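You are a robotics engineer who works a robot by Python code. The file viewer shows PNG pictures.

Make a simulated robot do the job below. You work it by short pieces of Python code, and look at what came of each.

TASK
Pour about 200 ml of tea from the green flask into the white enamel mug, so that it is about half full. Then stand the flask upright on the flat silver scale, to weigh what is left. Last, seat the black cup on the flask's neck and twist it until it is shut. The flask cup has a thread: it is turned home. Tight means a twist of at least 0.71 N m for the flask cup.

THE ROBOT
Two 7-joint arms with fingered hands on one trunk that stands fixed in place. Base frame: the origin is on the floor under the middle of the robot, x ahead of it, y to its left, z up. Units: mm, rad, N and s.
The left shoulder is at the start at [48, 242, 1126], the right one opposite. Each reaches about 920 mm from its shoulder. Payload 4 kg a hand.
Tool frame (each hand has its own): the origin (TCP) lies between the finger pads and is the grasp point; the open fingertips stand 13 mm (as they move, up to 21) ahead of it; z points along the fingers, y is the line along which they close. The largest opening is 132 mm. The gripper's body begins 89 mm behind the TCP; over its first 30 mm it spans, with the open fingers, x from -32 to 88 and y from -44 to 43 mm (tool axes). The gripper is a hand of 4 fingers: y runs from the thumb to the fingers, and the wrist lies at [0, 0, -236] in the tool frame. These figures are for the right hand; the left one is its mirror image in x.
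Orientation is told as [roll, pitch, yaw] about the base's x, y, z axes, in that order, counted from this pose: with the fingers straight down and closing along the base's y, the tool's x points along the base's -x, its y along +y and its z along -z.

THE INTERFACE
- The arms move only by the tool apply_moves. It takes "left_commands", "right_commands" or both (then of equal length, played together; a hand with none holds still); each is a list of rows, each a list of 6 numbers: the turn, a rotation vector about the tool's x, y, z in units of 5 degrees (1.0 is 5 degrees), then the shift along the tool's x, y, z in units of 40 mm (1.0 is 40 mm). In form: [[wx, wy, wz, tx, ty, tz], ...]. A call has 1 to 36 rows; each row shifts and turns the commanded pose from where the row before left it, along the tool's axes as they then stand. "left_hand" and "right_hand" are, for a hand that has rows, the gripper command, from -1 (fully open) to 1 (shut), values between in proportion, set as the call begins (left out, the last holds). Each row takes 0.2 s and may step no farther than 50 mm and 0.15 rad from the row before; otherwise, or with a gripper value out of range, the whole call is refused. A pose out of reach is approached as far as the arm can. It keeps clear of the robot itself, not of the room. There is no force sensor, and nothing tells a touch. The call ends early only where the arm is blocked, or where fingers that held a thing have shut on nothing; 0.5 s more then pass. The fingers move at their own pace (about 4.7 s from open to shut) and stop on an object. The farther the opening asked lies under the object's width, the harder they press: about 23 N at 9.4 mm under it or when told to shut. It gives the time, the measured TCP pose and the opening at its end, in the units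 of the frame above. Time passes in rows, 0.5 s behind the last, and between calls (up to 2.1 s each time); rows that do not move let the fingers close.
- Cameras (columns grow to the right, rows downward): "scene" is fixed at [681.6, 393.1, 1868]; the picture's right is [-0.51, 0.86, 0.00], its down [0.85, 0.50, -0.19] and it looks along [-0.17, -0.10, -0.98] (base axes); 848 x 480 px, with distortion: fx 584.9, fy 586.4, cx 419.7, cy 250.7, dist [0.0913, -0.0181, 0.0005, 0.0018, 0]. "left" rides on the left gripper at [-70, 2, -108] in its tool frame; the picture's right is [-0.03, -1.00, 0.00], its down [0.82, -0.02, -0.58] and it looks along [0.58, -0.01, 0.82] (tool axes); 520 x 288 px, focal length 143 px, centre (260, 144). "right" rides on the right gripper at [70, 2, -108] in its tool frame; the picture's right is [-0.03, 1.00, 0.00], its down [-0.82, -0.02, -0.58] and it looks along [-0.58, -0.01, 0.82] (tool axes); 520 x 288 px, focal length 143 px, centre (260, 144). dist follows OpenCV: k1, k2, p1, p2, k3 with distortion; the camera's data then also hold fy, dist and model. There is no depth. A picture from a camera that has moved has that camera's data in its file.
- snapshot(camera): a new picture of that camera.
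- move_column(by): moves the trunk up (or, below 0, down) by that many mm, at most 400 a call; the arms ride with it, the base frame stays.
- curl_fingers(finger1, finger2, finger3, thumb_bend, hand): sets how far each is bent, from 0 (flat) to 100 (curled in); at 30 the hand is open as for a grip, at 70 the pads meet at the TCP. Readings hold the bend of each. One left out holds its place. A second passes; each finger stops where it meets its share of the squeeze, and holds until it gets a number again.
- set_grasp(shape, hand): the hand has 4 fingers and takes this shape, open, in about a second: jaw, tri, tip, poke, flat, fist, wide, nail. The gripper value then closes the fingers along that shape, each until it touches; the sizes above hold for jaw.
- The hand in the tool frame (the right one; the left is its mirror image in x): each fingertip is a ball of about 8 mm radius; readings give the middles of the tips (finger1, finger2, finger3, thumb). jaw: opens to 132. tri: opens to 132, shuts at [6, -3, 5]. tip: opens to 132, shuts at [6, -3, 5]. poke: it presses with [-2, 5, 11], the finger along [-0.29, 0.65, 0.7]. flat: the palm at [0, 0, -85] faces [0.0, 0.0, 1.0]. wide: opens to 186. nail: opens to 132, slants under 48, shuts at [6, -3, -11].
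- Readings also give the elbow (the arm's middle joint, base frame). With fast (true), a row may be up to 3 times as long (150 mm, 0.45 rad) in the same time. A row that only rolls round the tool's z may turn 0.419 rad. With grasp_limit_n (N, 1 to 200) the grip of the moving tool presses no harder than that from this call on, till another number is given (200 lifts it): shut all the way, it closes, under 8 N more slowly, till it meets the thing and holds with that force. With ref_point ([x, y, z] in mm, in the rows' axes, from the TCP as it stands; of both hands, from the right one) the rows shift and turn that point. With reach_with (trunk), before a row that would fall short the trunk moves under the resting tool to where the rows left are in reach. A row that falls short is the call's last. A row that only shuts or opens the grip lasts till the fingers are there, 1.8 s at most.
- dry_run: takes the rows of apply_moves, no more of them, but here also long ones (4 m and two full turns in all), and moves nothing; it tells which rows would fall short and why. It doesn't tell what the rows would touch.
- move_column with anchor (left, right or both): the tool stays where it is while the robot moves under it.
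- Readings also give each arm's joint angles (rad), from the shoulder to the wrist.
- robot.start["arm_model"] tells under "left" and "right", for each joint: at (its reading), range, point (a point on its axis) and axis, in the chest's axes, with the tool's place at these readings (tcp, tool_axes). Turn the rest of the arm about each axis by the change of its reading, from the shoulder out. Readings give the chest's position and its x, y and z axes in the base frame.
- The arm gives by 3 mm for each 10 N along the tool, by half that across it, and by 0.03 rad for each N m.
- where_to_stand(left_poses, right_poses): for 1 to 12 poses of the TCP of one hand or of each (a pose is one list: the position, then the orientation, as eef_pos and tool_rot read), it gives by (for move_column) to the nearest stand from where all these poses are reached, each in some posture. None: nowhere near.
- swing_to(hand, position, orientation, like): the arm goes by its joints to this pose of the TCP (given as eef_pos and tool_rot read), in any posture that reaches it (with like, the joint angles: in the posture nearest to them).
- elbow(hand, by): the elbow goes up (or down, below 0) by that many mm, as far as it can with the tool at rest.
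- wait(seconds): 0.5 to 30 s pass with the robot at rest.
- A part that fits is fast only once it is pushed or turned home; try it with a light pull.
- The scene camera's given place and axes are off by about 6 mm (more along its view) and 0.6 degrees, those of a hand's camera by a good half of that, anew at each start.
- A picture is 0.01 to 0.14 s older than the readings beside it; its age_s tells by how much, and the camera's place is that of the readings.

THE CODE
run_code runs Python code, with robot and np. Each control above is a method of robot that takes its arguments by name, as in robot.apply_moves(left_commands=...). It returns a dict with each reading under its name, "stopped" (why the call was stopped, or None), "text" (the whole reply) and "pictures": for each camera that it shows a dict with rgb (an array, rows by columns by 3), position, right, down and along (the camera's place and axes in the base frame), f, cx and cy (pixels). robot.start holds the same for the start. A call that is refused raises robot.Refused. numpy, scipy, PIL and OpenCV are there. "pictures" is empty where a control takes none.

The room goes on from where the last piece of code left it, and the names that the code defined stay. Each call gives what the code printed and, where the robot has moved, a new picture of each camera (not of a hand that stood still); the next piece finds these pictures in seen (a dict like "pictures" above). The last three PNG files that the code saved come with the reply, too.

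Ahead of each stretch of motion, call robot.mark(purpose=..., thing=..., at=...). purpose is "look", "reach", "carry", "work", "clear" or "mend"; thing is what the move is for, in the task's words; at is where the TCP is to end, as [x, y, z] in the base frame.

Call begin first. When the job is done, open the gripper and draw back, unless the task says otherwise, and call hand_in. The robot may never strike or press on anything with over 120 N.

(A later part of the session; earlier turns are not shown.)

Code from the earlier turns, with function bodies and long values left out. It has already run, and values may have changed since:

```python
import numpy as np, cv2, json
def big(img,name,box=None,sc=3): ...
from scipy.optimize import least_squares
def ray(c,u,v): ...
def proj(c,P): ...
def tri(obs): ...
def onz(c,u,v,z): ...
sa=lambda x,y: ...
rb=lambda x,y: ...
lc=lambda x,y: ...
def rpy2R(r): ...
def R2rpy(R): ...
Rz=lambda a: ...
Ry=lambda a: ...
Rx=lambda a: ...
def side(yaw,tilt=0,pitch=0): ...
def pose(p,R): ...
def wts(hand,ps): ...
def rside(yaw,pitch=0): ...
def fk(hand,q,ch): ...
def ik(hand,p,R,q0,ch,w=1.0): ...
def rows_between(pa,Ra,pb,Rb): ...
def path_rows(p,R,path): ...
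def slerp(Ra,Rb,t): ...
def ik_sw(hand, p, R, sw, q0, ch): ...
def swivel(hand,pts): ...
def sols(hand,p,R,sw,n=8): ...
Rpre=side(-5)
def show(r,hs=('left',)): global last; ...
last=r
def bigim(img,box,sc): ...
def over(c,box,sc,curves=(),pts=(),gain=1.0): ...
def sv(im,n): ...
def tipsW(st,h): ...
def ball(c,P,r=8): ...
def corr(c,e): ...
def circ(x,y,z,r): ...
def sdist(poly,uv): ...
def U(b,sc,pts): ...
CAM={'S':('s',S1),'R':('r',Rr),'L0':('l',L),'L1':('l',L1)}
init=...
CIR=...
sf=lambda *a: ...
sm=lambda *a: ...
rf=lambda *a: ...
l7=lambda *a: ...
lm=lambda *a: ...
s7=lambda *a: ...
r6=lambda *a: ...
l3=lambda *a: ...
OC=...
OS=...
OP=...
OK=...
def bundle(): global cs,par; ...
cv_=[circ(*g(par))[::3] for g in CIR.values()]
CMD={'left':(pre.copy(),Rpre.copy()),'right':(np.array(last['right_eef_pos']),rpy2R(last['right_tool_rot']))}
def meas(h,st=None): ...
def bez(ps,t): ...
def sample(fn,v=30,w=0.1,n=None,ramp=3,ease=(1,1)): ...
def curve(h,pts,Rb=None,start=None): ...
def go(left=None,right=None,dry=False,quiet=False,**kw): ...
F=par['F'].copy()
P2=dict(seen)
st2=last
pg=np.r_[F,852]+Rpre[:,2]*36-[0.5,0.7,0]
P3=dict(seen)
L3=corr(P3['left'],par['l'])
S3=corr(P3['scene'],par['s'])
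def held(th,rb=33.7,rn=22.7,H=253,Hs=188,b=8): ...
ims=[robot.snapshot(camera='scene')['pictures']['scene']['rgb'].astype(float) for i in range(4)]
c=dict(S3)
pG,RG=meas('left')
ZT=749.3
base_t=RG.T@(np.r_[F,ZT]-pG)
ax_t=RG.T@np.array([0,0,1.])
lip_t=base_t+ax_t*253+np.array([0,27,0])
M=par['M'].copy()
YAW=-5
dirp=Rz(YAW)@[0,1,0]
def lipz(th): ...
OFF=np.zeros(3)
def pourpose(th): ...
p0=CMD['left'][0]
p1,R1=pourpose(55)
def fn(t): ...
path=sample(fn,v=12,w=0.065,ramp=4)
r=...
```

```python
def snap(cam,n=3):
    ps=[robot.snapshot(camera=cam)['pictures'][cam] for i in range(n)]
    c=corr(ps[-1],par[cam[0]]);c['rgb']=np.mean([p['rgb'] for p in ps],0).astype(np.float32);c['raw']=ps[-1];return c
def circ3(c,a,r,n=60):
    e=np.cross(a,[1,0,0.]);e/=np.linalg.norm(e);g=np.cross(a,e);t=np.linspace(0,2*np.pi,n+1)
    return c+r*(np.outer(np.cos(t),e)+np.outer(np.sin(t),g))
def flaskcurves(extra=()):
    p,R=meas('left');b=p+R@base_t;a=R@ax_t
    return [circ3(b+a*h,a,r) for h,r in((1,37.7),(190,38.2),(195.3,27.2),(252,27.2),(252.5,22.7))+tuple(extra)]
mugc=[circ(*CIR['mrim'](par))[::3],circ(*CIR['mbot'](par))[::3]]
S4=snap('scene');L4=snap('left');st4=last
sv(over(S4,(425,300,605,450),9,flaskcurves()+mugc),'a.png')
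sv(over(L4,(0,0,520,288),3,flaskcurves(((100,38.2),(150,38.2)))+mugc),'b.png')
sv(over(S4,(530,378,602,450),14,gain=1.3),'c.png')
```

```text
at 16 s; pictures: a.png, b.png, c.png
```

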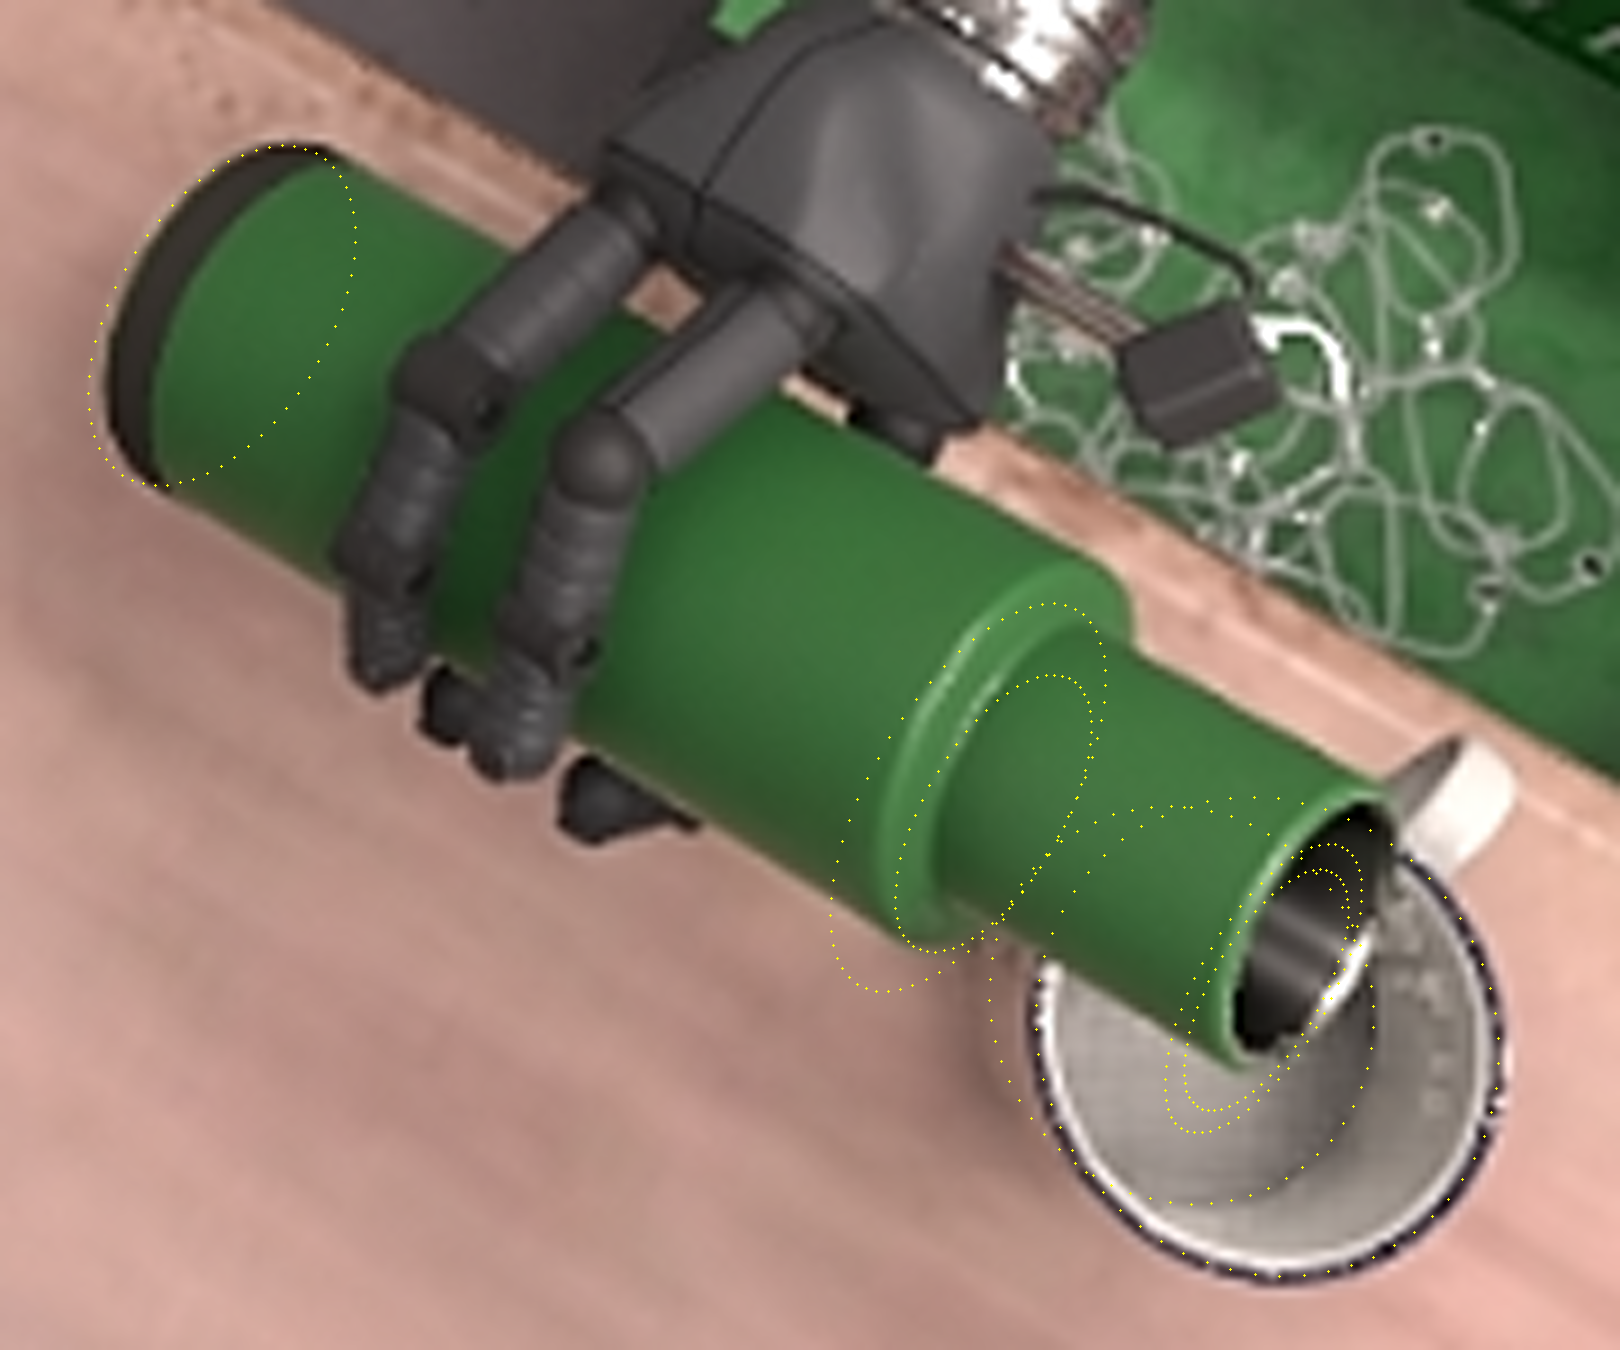

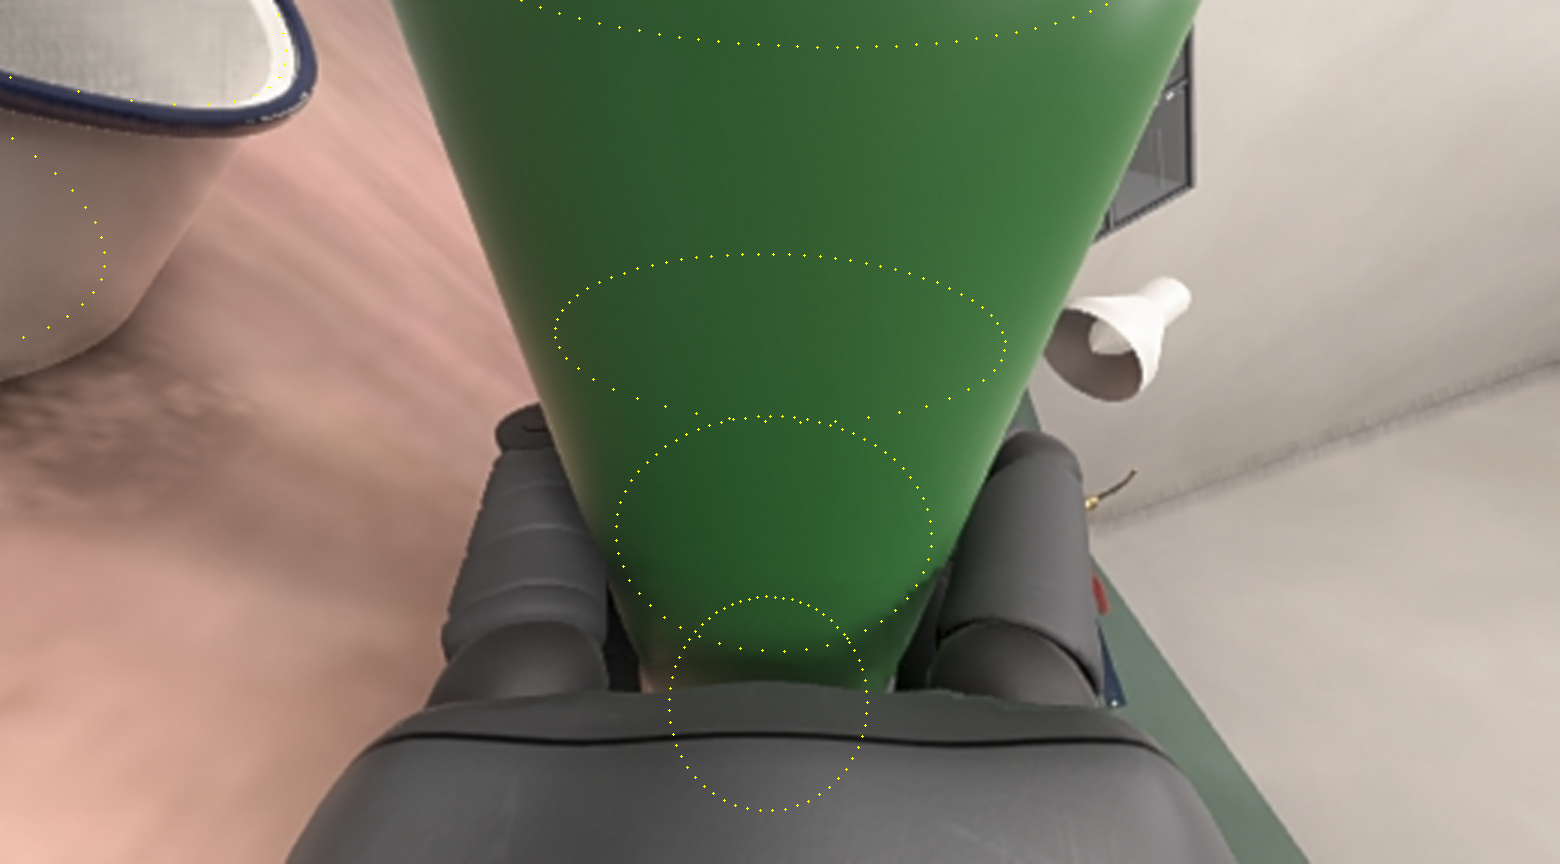

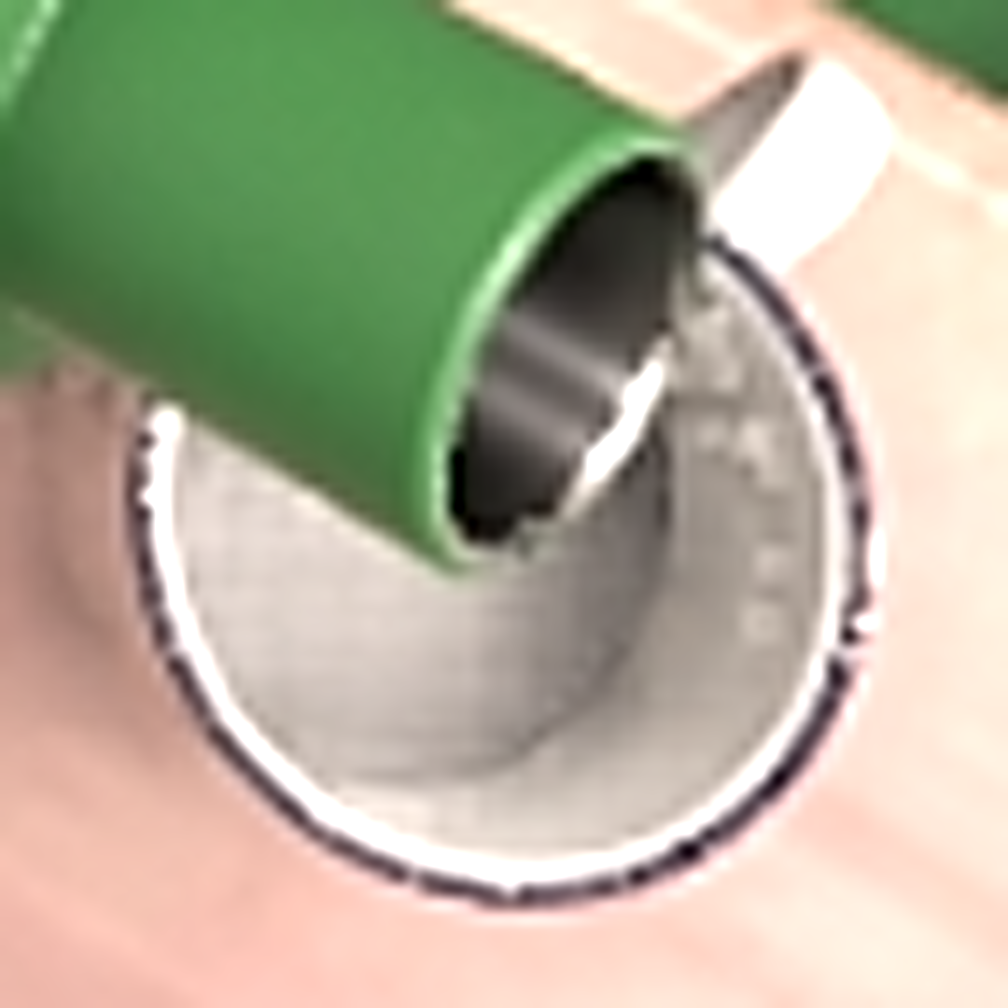

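```python
CAM['L2']=('l',P2['left']);CAM['L4']=('l',L4['raw'])
l8=lambda *a:U((0,120),8,a);l8b=lambda *a:U((285,100),8,a)
init['rmo']=[41.5];init['rcw']=[35.]
CIR['mob']=lambda p:(*p['M'],p['zt'][0]+1,p['rmo'][0]-1)
OC+=[('L4','mrim',l3(2,92,100,112,200,122,290,105,305,60,285,5)),('L2','mrim',l8(2,113,220,97,333,150,200,258,20,332)),('L2','mob',l8(2,880,300,785,500,668)),('L4','mob',l3(60,362)),
 ('L2','cbot',l8b(893,500,1000,622,1150,683,1280,703)),('L2','ctop',l8b(1180,253,1400,297,1586,420))]
OS+=[('L4','M','rmo',l3(225,165,140,300)),('L2','M','rmo',l8(420,245,600,425)),('L2','C','rcw',l8b(960,415,1040,320,1400,632,1520,512))]
OP[7][1].append(('L2',l8b(1007,758)))
for k in par: init[k]=par[k]
bundle()
def green_edges(c,rows):
    im=c['rgb'].astype(float);g=(im[...,1]-im[...,0])/(im.sum(2)+30);out=[]
    for v in rows:
        for sgn in(-1,1):
            u=260
            while 3<u<516 and g[v,u]>0.005: u+=sgn
            us=np.arange(u-3,u+4)+sgn*1;d=np.linalg.norm(im[v,us+1]-im[v,us],axis=1);i=d.argmax();j=slice(max(i-1,0),i+2)
            out.append(((us[j]+1)@d[j]/d[j].sum(),v+.5))
    return np.array(out)
def fit_inhand(Lc,Sc,sobs,rows=range(5,125,10)):
    p,R=meas('left');ed=green_edges(Lc,rows)
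    def un(x):
        a=np.array([-1,x[3]/100,x[4]/100]);return x[:3],a/np.linalg.norm(a)
    def f(x):
        bt,at=un(x);b=p+R@bt;a=R@at;res=[(bt[0]-102)/3]
        for u in ed:
            o,d=ray(Lc,*u);n=np.cross(d,a);res.append((abs((b-o)@n)/np.linalg.norm(n)-38.1)/.7)
        for h,r_,uv in sobs: res+=list(sdist(proj(Sc,circ3(b+a*h,a,r_,120)),uv)/.3)
        return res
    r=least_squares(f,np.r_[base_t,0,0],loss='soft_l1');print('rms',np.sqrt(np.mean(r.fun**2)));return un(r.x)
S4=snap('scene');L4=snap('left')
s9=lambda *a:U((425,300),9,a);s14=lambda *a:U((530,378),14,a)
bt,at=fit_inhand(L4,S4,[(252.5,22.7,s14(650,158,443,490,485,549,520,268,600,445)),(190,38.1,s9(1075,557,915,945,1132,620)),(1.5,37.3,s9(106,400,290,143,170,225))])
print(bt,at*100)
print(fit_inhand(L4,S4,[]))
```

```text
s [-1.32  0.52 -3.6  -0.2  -0.42  0.31] +- [2.22 1.89 1.85 0.11 0.13 0.1 ]
r [ 2.36 -0.5   3.27  0.29  0.1   0.06] +- [0.81 0.75 0.9  0.11 0.11 0.1 ]
l [ 1.65 -2.72 -6.99 -0.26  0.39 -0.2 ] +- [0.58 0.62 0.62 0.1  0.11 0.06]
zt [751.17] +- [0.73]
zs [768.35] +- [0.97]
F [595.87 353.24] +- [0.58 0.43]
H [252.34] +- [0.69]
Hs [189.43] +- [0.74]
Hn [194.62] +- [0.78]
rb [38.07] +- [0.21]
rn [27.15] +- [0.27]
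ri [22.61] +- [0.3]
M [633.36 640.19] +- [0.83 0.56]
Hm [76.87] +- [0.6]
rm [43.1] +- [0.21]
rmi [38.37] +- [0.51]
C [649.7   50.78] +- [0.71 0.94]
Hc [62.97] +- [1.]
rc [33.54] +- [0.41]
rcb [37.36] +- [0.55]
rmo [40.9] +- [0.32]
rcw [34.91] +- [0.48]
rms 1.0254809869935204 4.083820973669653
[[913.75  88.5 ]
 [908.15  11.94]
 [789.42  97.04]
 [783.04  21.37]
 [581.59 229.65]
 [605.65 229.98]
 [769.31 199.53]
 [594.04 144.81]]
rms 0.7179687291397236
[102.52   1.47 -35.87] [-99.89  -1.11  -4.54]
rms 0.3471245751264555
(array([102.  ,  -0.85, -29.97]), array([-1.  ,  0.  , -0.08]))
at 16 s; pictures: none, as the robot has not moved
```

```python
OS+=[('L2','F','rb',green_edges(P2['left'],range(25,190,15)))]
t2=tipsW(st2,'left')
OK+=[('S',t2[0],U((380,225),9,(657,1012)),.7),('S',t2[3],U((380,225),9,(150,640)),.7)]
for k in par: init[k]=par[k]
bundle()
S4=snap('scene');L4=snap('left')
sob=[(252,22.6,s14(650,158,443,490,485,549,520,268,600,445)),(189.5,38.1,s9(1075,557,915,945,1132,620)),(1.5,37.3,s9(106,400,290,143,170,225))]
bt,at=fit_inhand(L4,S4,sob);print(bt,at*100);print(fit_inhand(L4,S4,[]))
base_t,ax_t=bt,at
mugc=[circ(*CIR['mrim'](par))[::3],circ(*CIR['mbot'](par))[::3]]
sv(over(S4,(425,300,605,450),9,flaskcurves()+mugc),'a.png')
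sv(over(L4,(0,0,520,288),3,flaskcurves(((100,38.2),(150,38.2)))+mugc),'b.png')
```

```text
Traceback (most recent call last):
  File "code21", line 2, in <module>
    OS+=[('L2','F','rb',green_edges(P2['left'],range(25,190,15)))]
                        ~~~~~~~~~~~^^^^^^^^^^^^^^^^^^^^^^^^^^^^^
  File "code20", line 18, in green_edges
    us=np.arange(u-3,u+4)+sgn*1;d=np.linalg.norm(im[v,us+1]-im[v,us],axis=1);i=d.argmax();j=slice(max(i-1,0),i+2)
                                                 ~~^^^^^^^^
IndexError: index 520 is out of bounds for axis 1 with size 520
at 16 s; pictures: none, as the robot has not moved
```

```python
def green_edges(c,rows):
    im=c['rgb'].astype(float);g=(im[...,1]-im[...,0])/(im.sum(2)+30);out=[]
    for v in rows:
        for sgn in(-1,1):
            u=260
            while 10<u<508 and g[v,u]>0.075: u+=sgn
            us=np.arange(u-4,u+4)+sgn*2;d=np.linalg.norm(im[v,us+1]-im[v,us],axis=1);i=d.argmax();j=slice(max(i-1,0),i+2)
            out.append(((us[j]+1)@d[j]/d[j].sum(),v+.5))
    return np.array(out)
e2=green_edges(P2['left'],range(25,170,15));print(e2.T)
OS+=[('L2','F','rb',e2)]
t2=tipsW(st2,'left')
OK+=[('S',t2[0],U((380,225),9,(657,1012)),.7),('S',t2[3],U((380,225),9,(150,640)),.7)]
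for k in par: init[k]=par[k]
bundle()
S4=snap('scene');L4=snap('left')
sob=[(252,22.6,s14(650,158,443,490,485,549,520,268,600,445)),(189.5,38.1,s9(1075,557,915,945,1132,620)),(1.5,37.3,s9(106,400,290,143,170,225))]
bt,at=fit_inhand(L4,S4,sob);print(bt,at*100);print(fit_inhand(L4,S4,[]))
base_t,ax_t=bt,at
mugc=[circ(*CIR['mrim'](par))[::3],circ(*CIR['mbot'](par))[::3]]
sv(over(S4,(425,300,605,450),9,flaskcurves()+mugc),'a.png')
sv(over(L4,(0,0,520,288),3,flaskcurves(((100,38.2),(150,38.2)))+mugc),'b.png')
```

```text
[[190.21 339.91 192.39 336.89 192.72 336.07 198.22 331.98 196.05 324.26 204.27 319.77 207.23 315.61 210.21 311.6  213.24 307.   216.2  302.99]
 [ 25.5   25.5   40.5   40.5   55.5   55.5   70.5   70.5   85.5   85.5  100.5  100.5  115.5  115.5  130.5  130.5  145.5  145.5  160.5  160.5 ]]
s [-1.41  0.73 -3.73 -0.17 -0.41  0.29] +- [2.19 1.84 1.8  0.1  0.13 0.09]
r [ 2.33 -0.45  3.26  0.31  0.11  0.05] +- [0.8  0.75 0.9  0.11 0.1  0.1 ]
l [ 1.67 -2.6  -7.25 -0.27  0.38 -0.21] +- [0.4  0.59 0.55 0.09 0.07 0.06]
zt [751.05] +- [0.67]
zs [768.31] +- [0.94]
F [595.78 353.23] +- [0.5  0.38]
H [252.49] +- [0.67]
Hs [189.48] +- [0.75]
Hn [194.71] +- [0.78]
rb [37.93] +- [0.15]
rn [27.16] +- [0.27]
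ri [22.61] +- [0.31]
M [633.07 640.24] +- [0.71 0.53]
Hm [77.01] +- [0.59]
rm [43.09] +- [0.2]
rmi [38.38] +- [0.51]
C [649.52  50.73] +- [0.66 0.85]
Hc [63.07] +- [0.95]
rc [33.53] +- [0.41]
rcb [37.32] +- [0.54]
rmo [40.88] +- [0.32]
rcw [34.91] +- [0.47]
rms 1.4422482869345352 11.027023605438064
[[913.61  88.55]
 [908.02  11.97]
 [789.27  97.05]
 [782.91  21.36]
 [581.46 229.61]
 [605.51 229.95]
 [769.13 199.56]
 [593.83 144.72]]
rms 1.6930187198233642
[101.25   0.08 -34.1 ] [-99.87  -1.17  -4.96]
rms 0.9349123404288537
(array([102.  ,  -6.44, -27.17]), array([-1.  ,  0.03, -0.08]))
at 16 s; pictures: a.png, b.png
```

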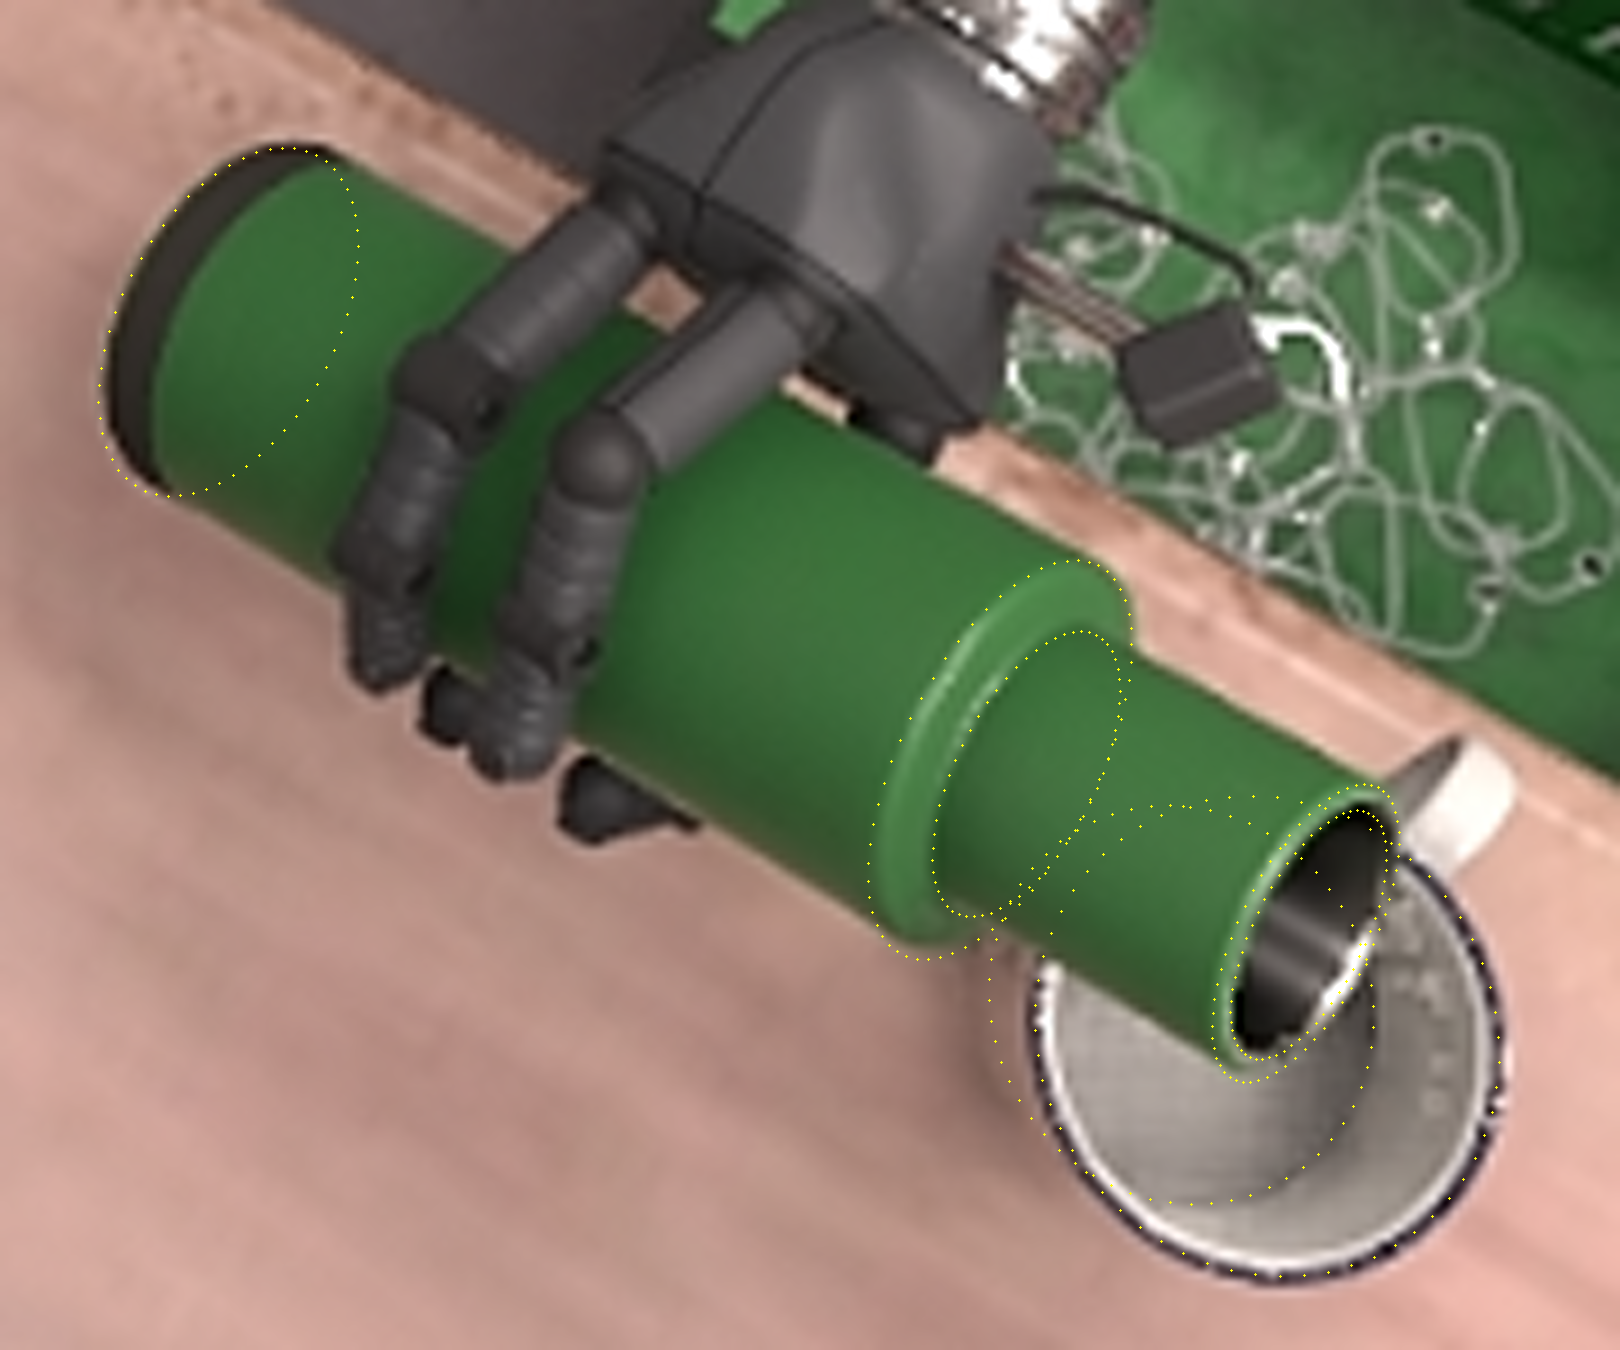

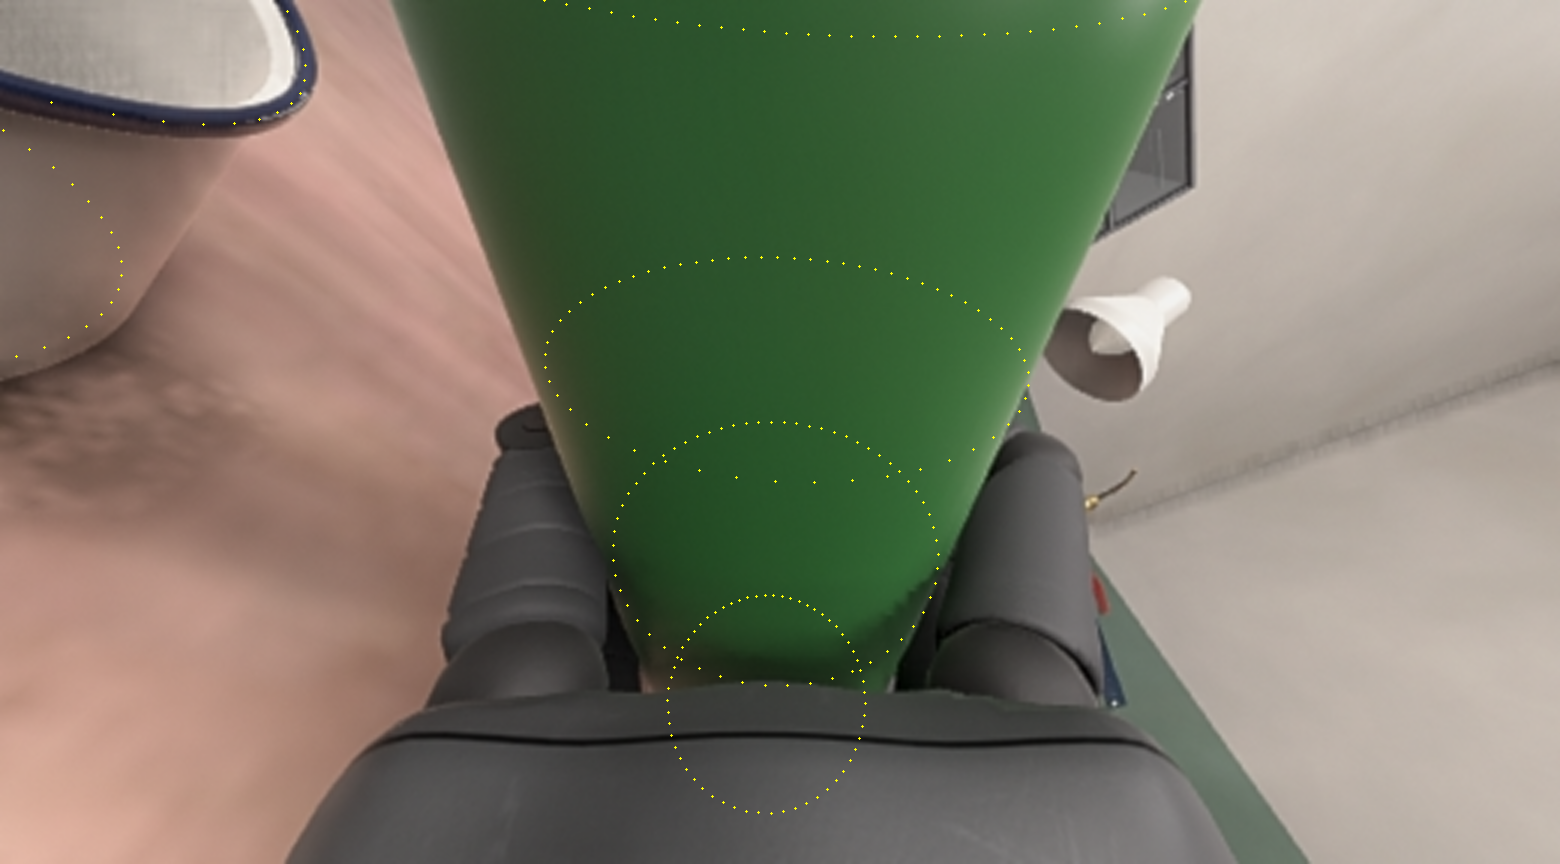

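```python
OS.pop()
base_t=np.array([101.5,1,-35.5]);ax_t=np.array([-1,-.011,-.047]);ax_t/=np.linalg.norm(ax_t)
lip_t=base_t+ax_t*252.5+np.array([0,27,0]);M=par['M'].copy();ZT=751
def lipz(th):
    a=np.radians(th);return max(ZT+13+253*np.cos(a)+11*np.sin(a),838+30/np.tan(a),842)
TH=55
def tilt(to,n,**kw):
    global TH
    a=TH;d=CMD['left'][0]-pourpose(a)[0]
    def fn(t):
        p,R=pourpose(a+(to-a)*t);return p+d*(1-t)**2,R
    r=go(left=sample(fn,n=n,ramp=2),**kw);TH=to;return r
def look(extra=()):
    global Sc
    Sc=snap('scene')
    sv(np.hstack([over(Sc,(530,378,602,450),12,gain=1.3),over(Sc,(530,378,602,450),12,flaskcurves()+mugc+list(extra),gain=1.3)]),'a.png')
robot.mark(purpose='work',thing='green flask',at=pourpose(80)[0].tolist())
tilt(67,9);look()
```

```text
t 18.2 stopped None
left [666.6, 474.8, 837.0] [-1.569, -0.402, 1.485] w 36.3 q [0.201, 0.71, -0.051, 1.503, 2.182, -0.093, 1.269] el [102.4, 468.9, 859.1] 
  tips [[-18.1, 14.3, 0.8], [18.4, 14.4, 0.1], [18.5, -16.1, 1.2], [-17.2, -22.8, 3.1]] [68.0, 67.0, 67.0, 57.0]
  err [ 0.52  0.65 -0.32] [0.04 0.09 0.12]
["left joints allow a turn about the tool's z of: [4.538, -2.269]"]
at 19 s; pictures: scene, left, a.png
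```

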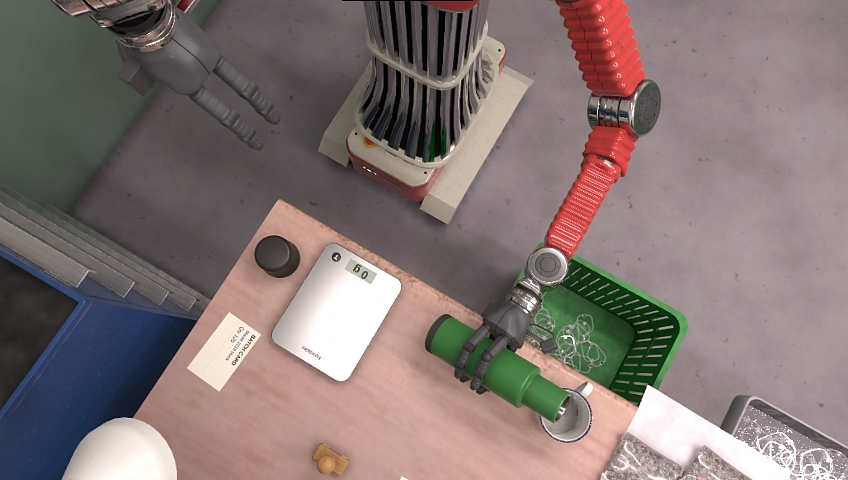

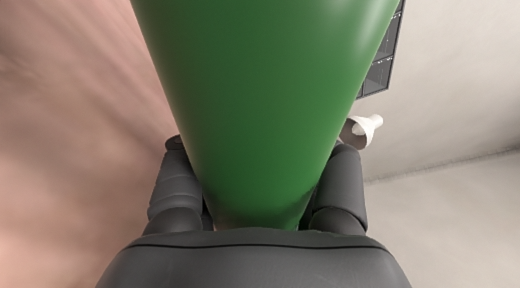

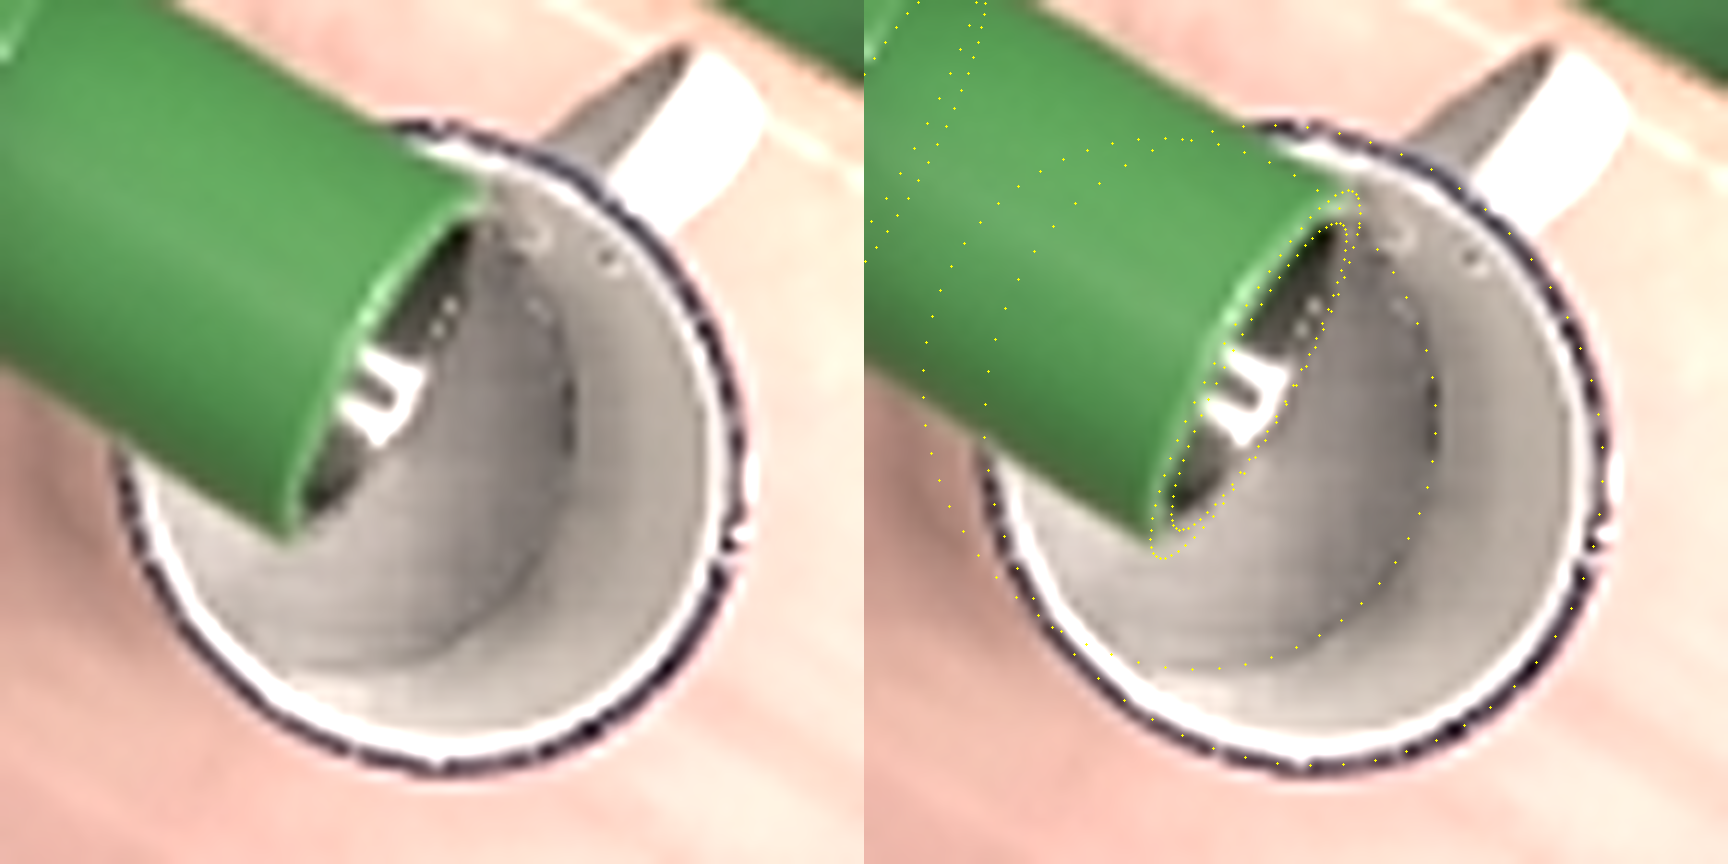

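```python
Sempty=Sc
tilt(73,6);look()
```

```text
t 20.7 stopped None
left [665.9, 470.7, 827.9] [-1.569, -0.299, 1.485] w 36.5 q [0.197, 0.679, -0.037, 1.489, 2.215, -0.105, 1.307] el [104.7, 462.7, 853.1] 
  tips [[-18.1, 14.3, 0.8], [18.4, 14.4, 0.1], [18.5, -16.1, 1.2], [-17.6, -22.3, 1.0]] [68.0, 67.0, 67.0, 57.0]
  err [ 0.08 -0.55 -0.65] [0.14 0.09 0.11]
["left joints allow a turn about the tool's z of: [4.538, -2.269]"]
at 21 s; pictures: scene, left, a.png
```

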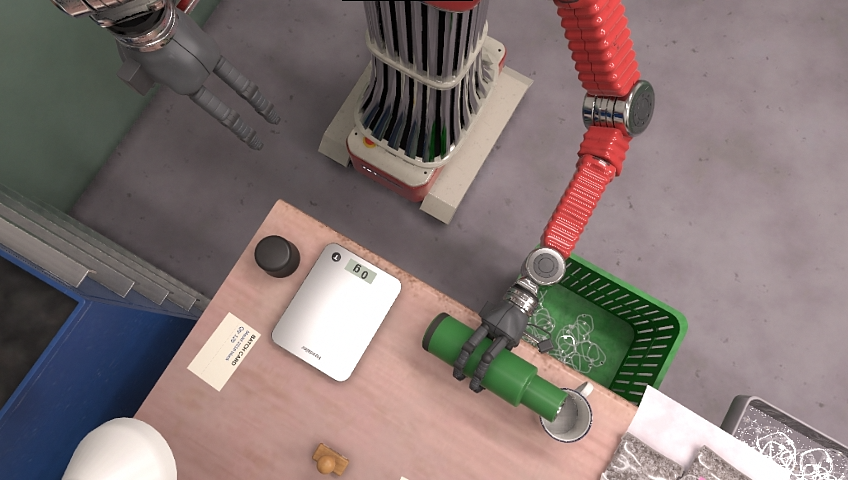

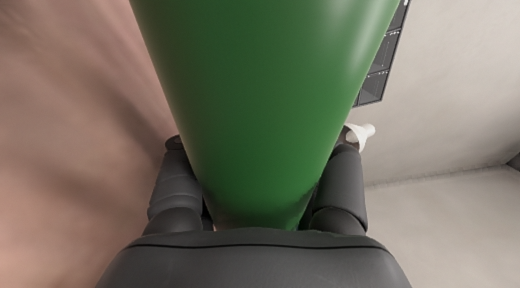

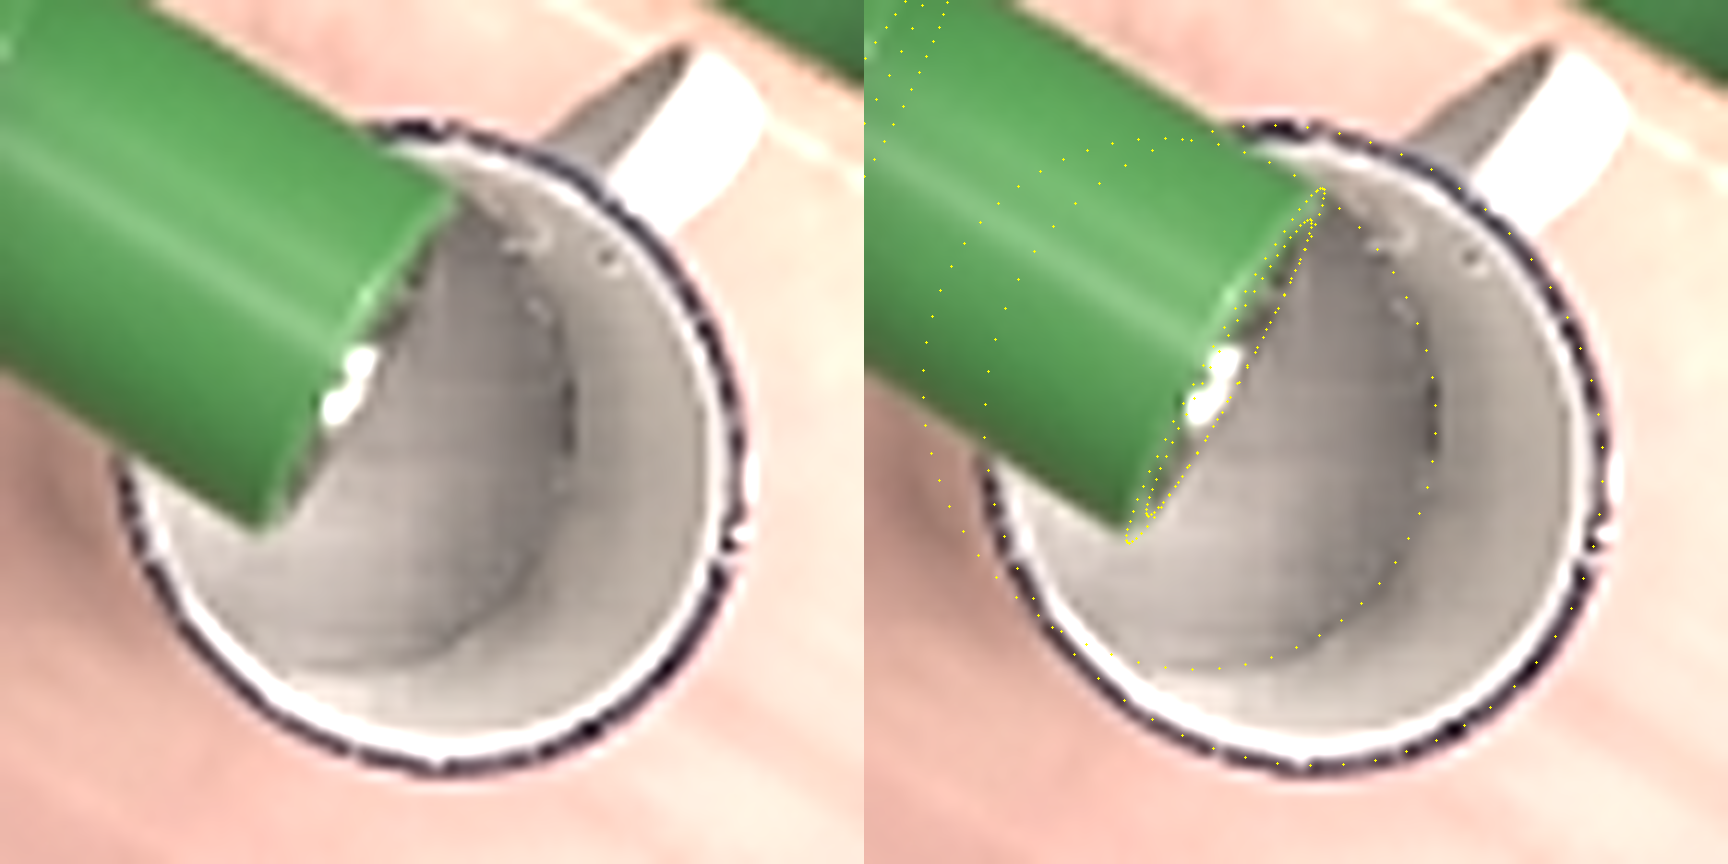

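```python
Sempty=Sc
tilt(78,6);look()
```

```text
t 22.9 stopped None
left [665.0, 471.0, 837.9] [-1.568, -0.208, 1.485] w 36.4 q [0.195, 0.723, -0.07, 1.515, 2.269, -0.072, 1.389] el [105.1, 475.4, 864.0] 
  tips [[-18.1, 14.3, 0.8], [18.4, 14.4, 0.1], [18.2, -15.9, 2.2], [-17.6, -22.3, 1.0]] [68.0, 67.0, 66.0, 57.0]
  err [-0.72  0.91  0.18] [-0.07  0.16  0.12]
["left joints allow a turn about the tool's z of: [4.712, -2.094]"]
at 24 s; pictures: scene, left, a.png
```

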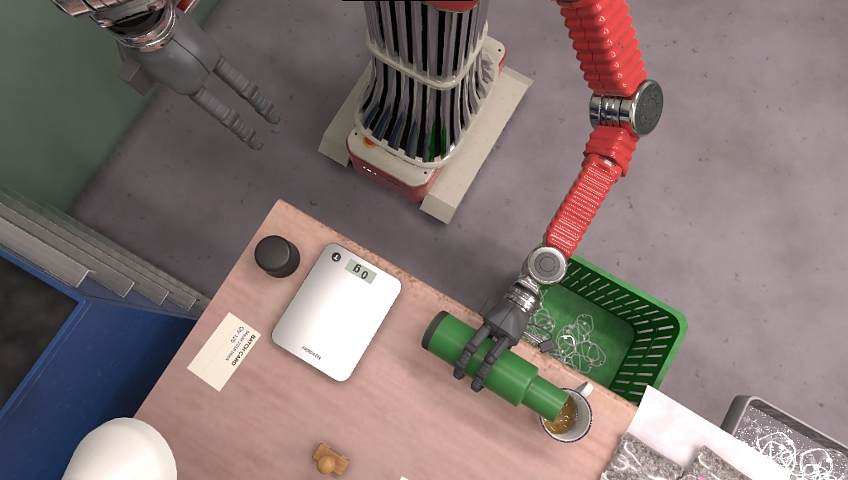

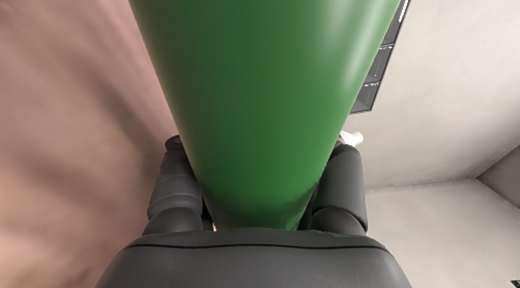

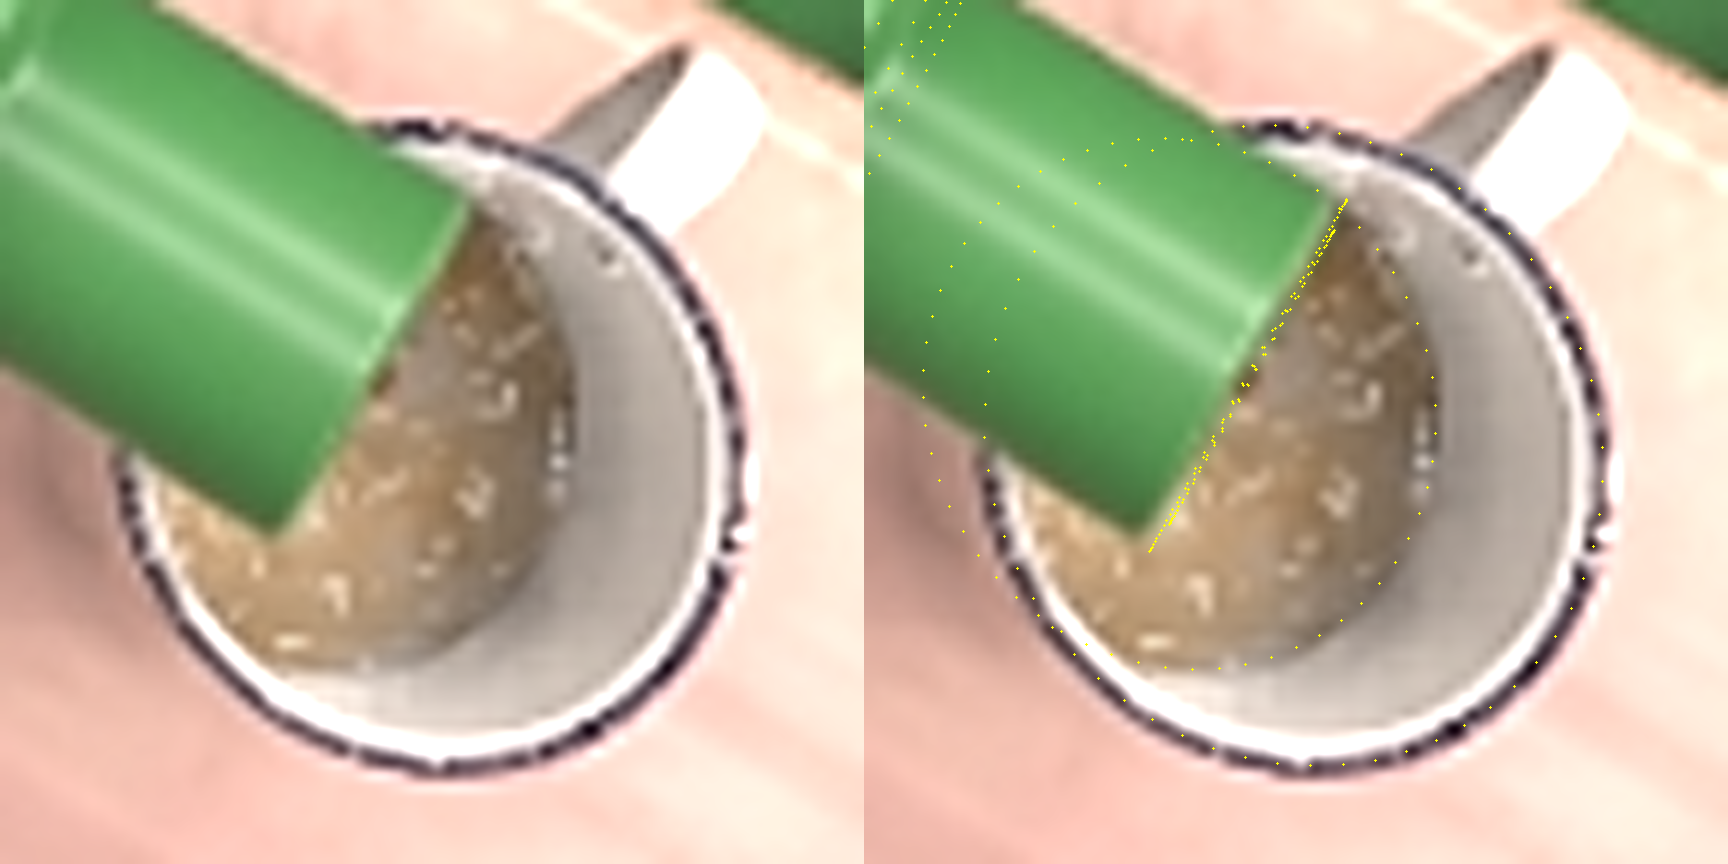

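```python
from scipy.ndimage import map_coordinates
RIN=38.6;ZB=ZT+3.5
def wallprof(c,azs=np.arange(60,141,4)):
    hs=np.arange(-15,75,.5);out=[]
    for az in np.radians(azs):
        P=np.stack([M[0]+RIN*np.cos(az)+0*hs,M[1]+RIN*np.sin(az)+0*hs,ZB+hs],1);uv=proj(c,P)-.5
        out.append(np.stack([map_coordinates(c['rgb'][...,k].astype(float),[uv[:,1],uv[:,0]],order=1) for k in range(3)],1))
    return hs,np.array(out)
def level(c):
    hs,o=wallprof(c);_,e=wallprof(Sempty);b=np.median(o[...,2]/e[...,2],0)
    from scipy.ndimage import gaussian_filter1d as gf
    d=gf(b,4,order=1);h=hs[d.argmax()]
    print('level %.1f mm -> %.0f ml'%(h,np.pi*RIN**2*h/1000),np.round(b[::8],2));return h
tilt(81.5,5);look();h=level(Sc)
```

```text
t 28.3 stopped None
left [665.9, 470.0, 843.5] [-1.569, -0.143, 1.486] w 36.4 q [0.197, 0.749, -0.091, 1.534, 2.307, -0.045, 1.44] el [101.5, 482.4, 868.4] 
  tips [[-18.1, 14.3, 0.8], [18.4, 14.4, 0.1], [17.7, -15.4, 0.9], [-17.6, -22.3, 1.0]] [68.0, 67.0, 67.0, 57.0]
  err [ 0.19  0.03 -1.66] [-0.3   0.13  0.16]
["left joints allow a turn about the tool's z of: [4.887, -2.094]"]
level 15.5 mm -> 73 ml [0.29 0.32 0.28 0.26 0.3  0.23 0.21 0.39 0.67 0.92 0.98 0.99 0.98 0.99 0.99 1.   0.99 1.   1.   0.99 0.99 0.99 0.99]
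at 30 s; pictures: scene, left, a.png
```

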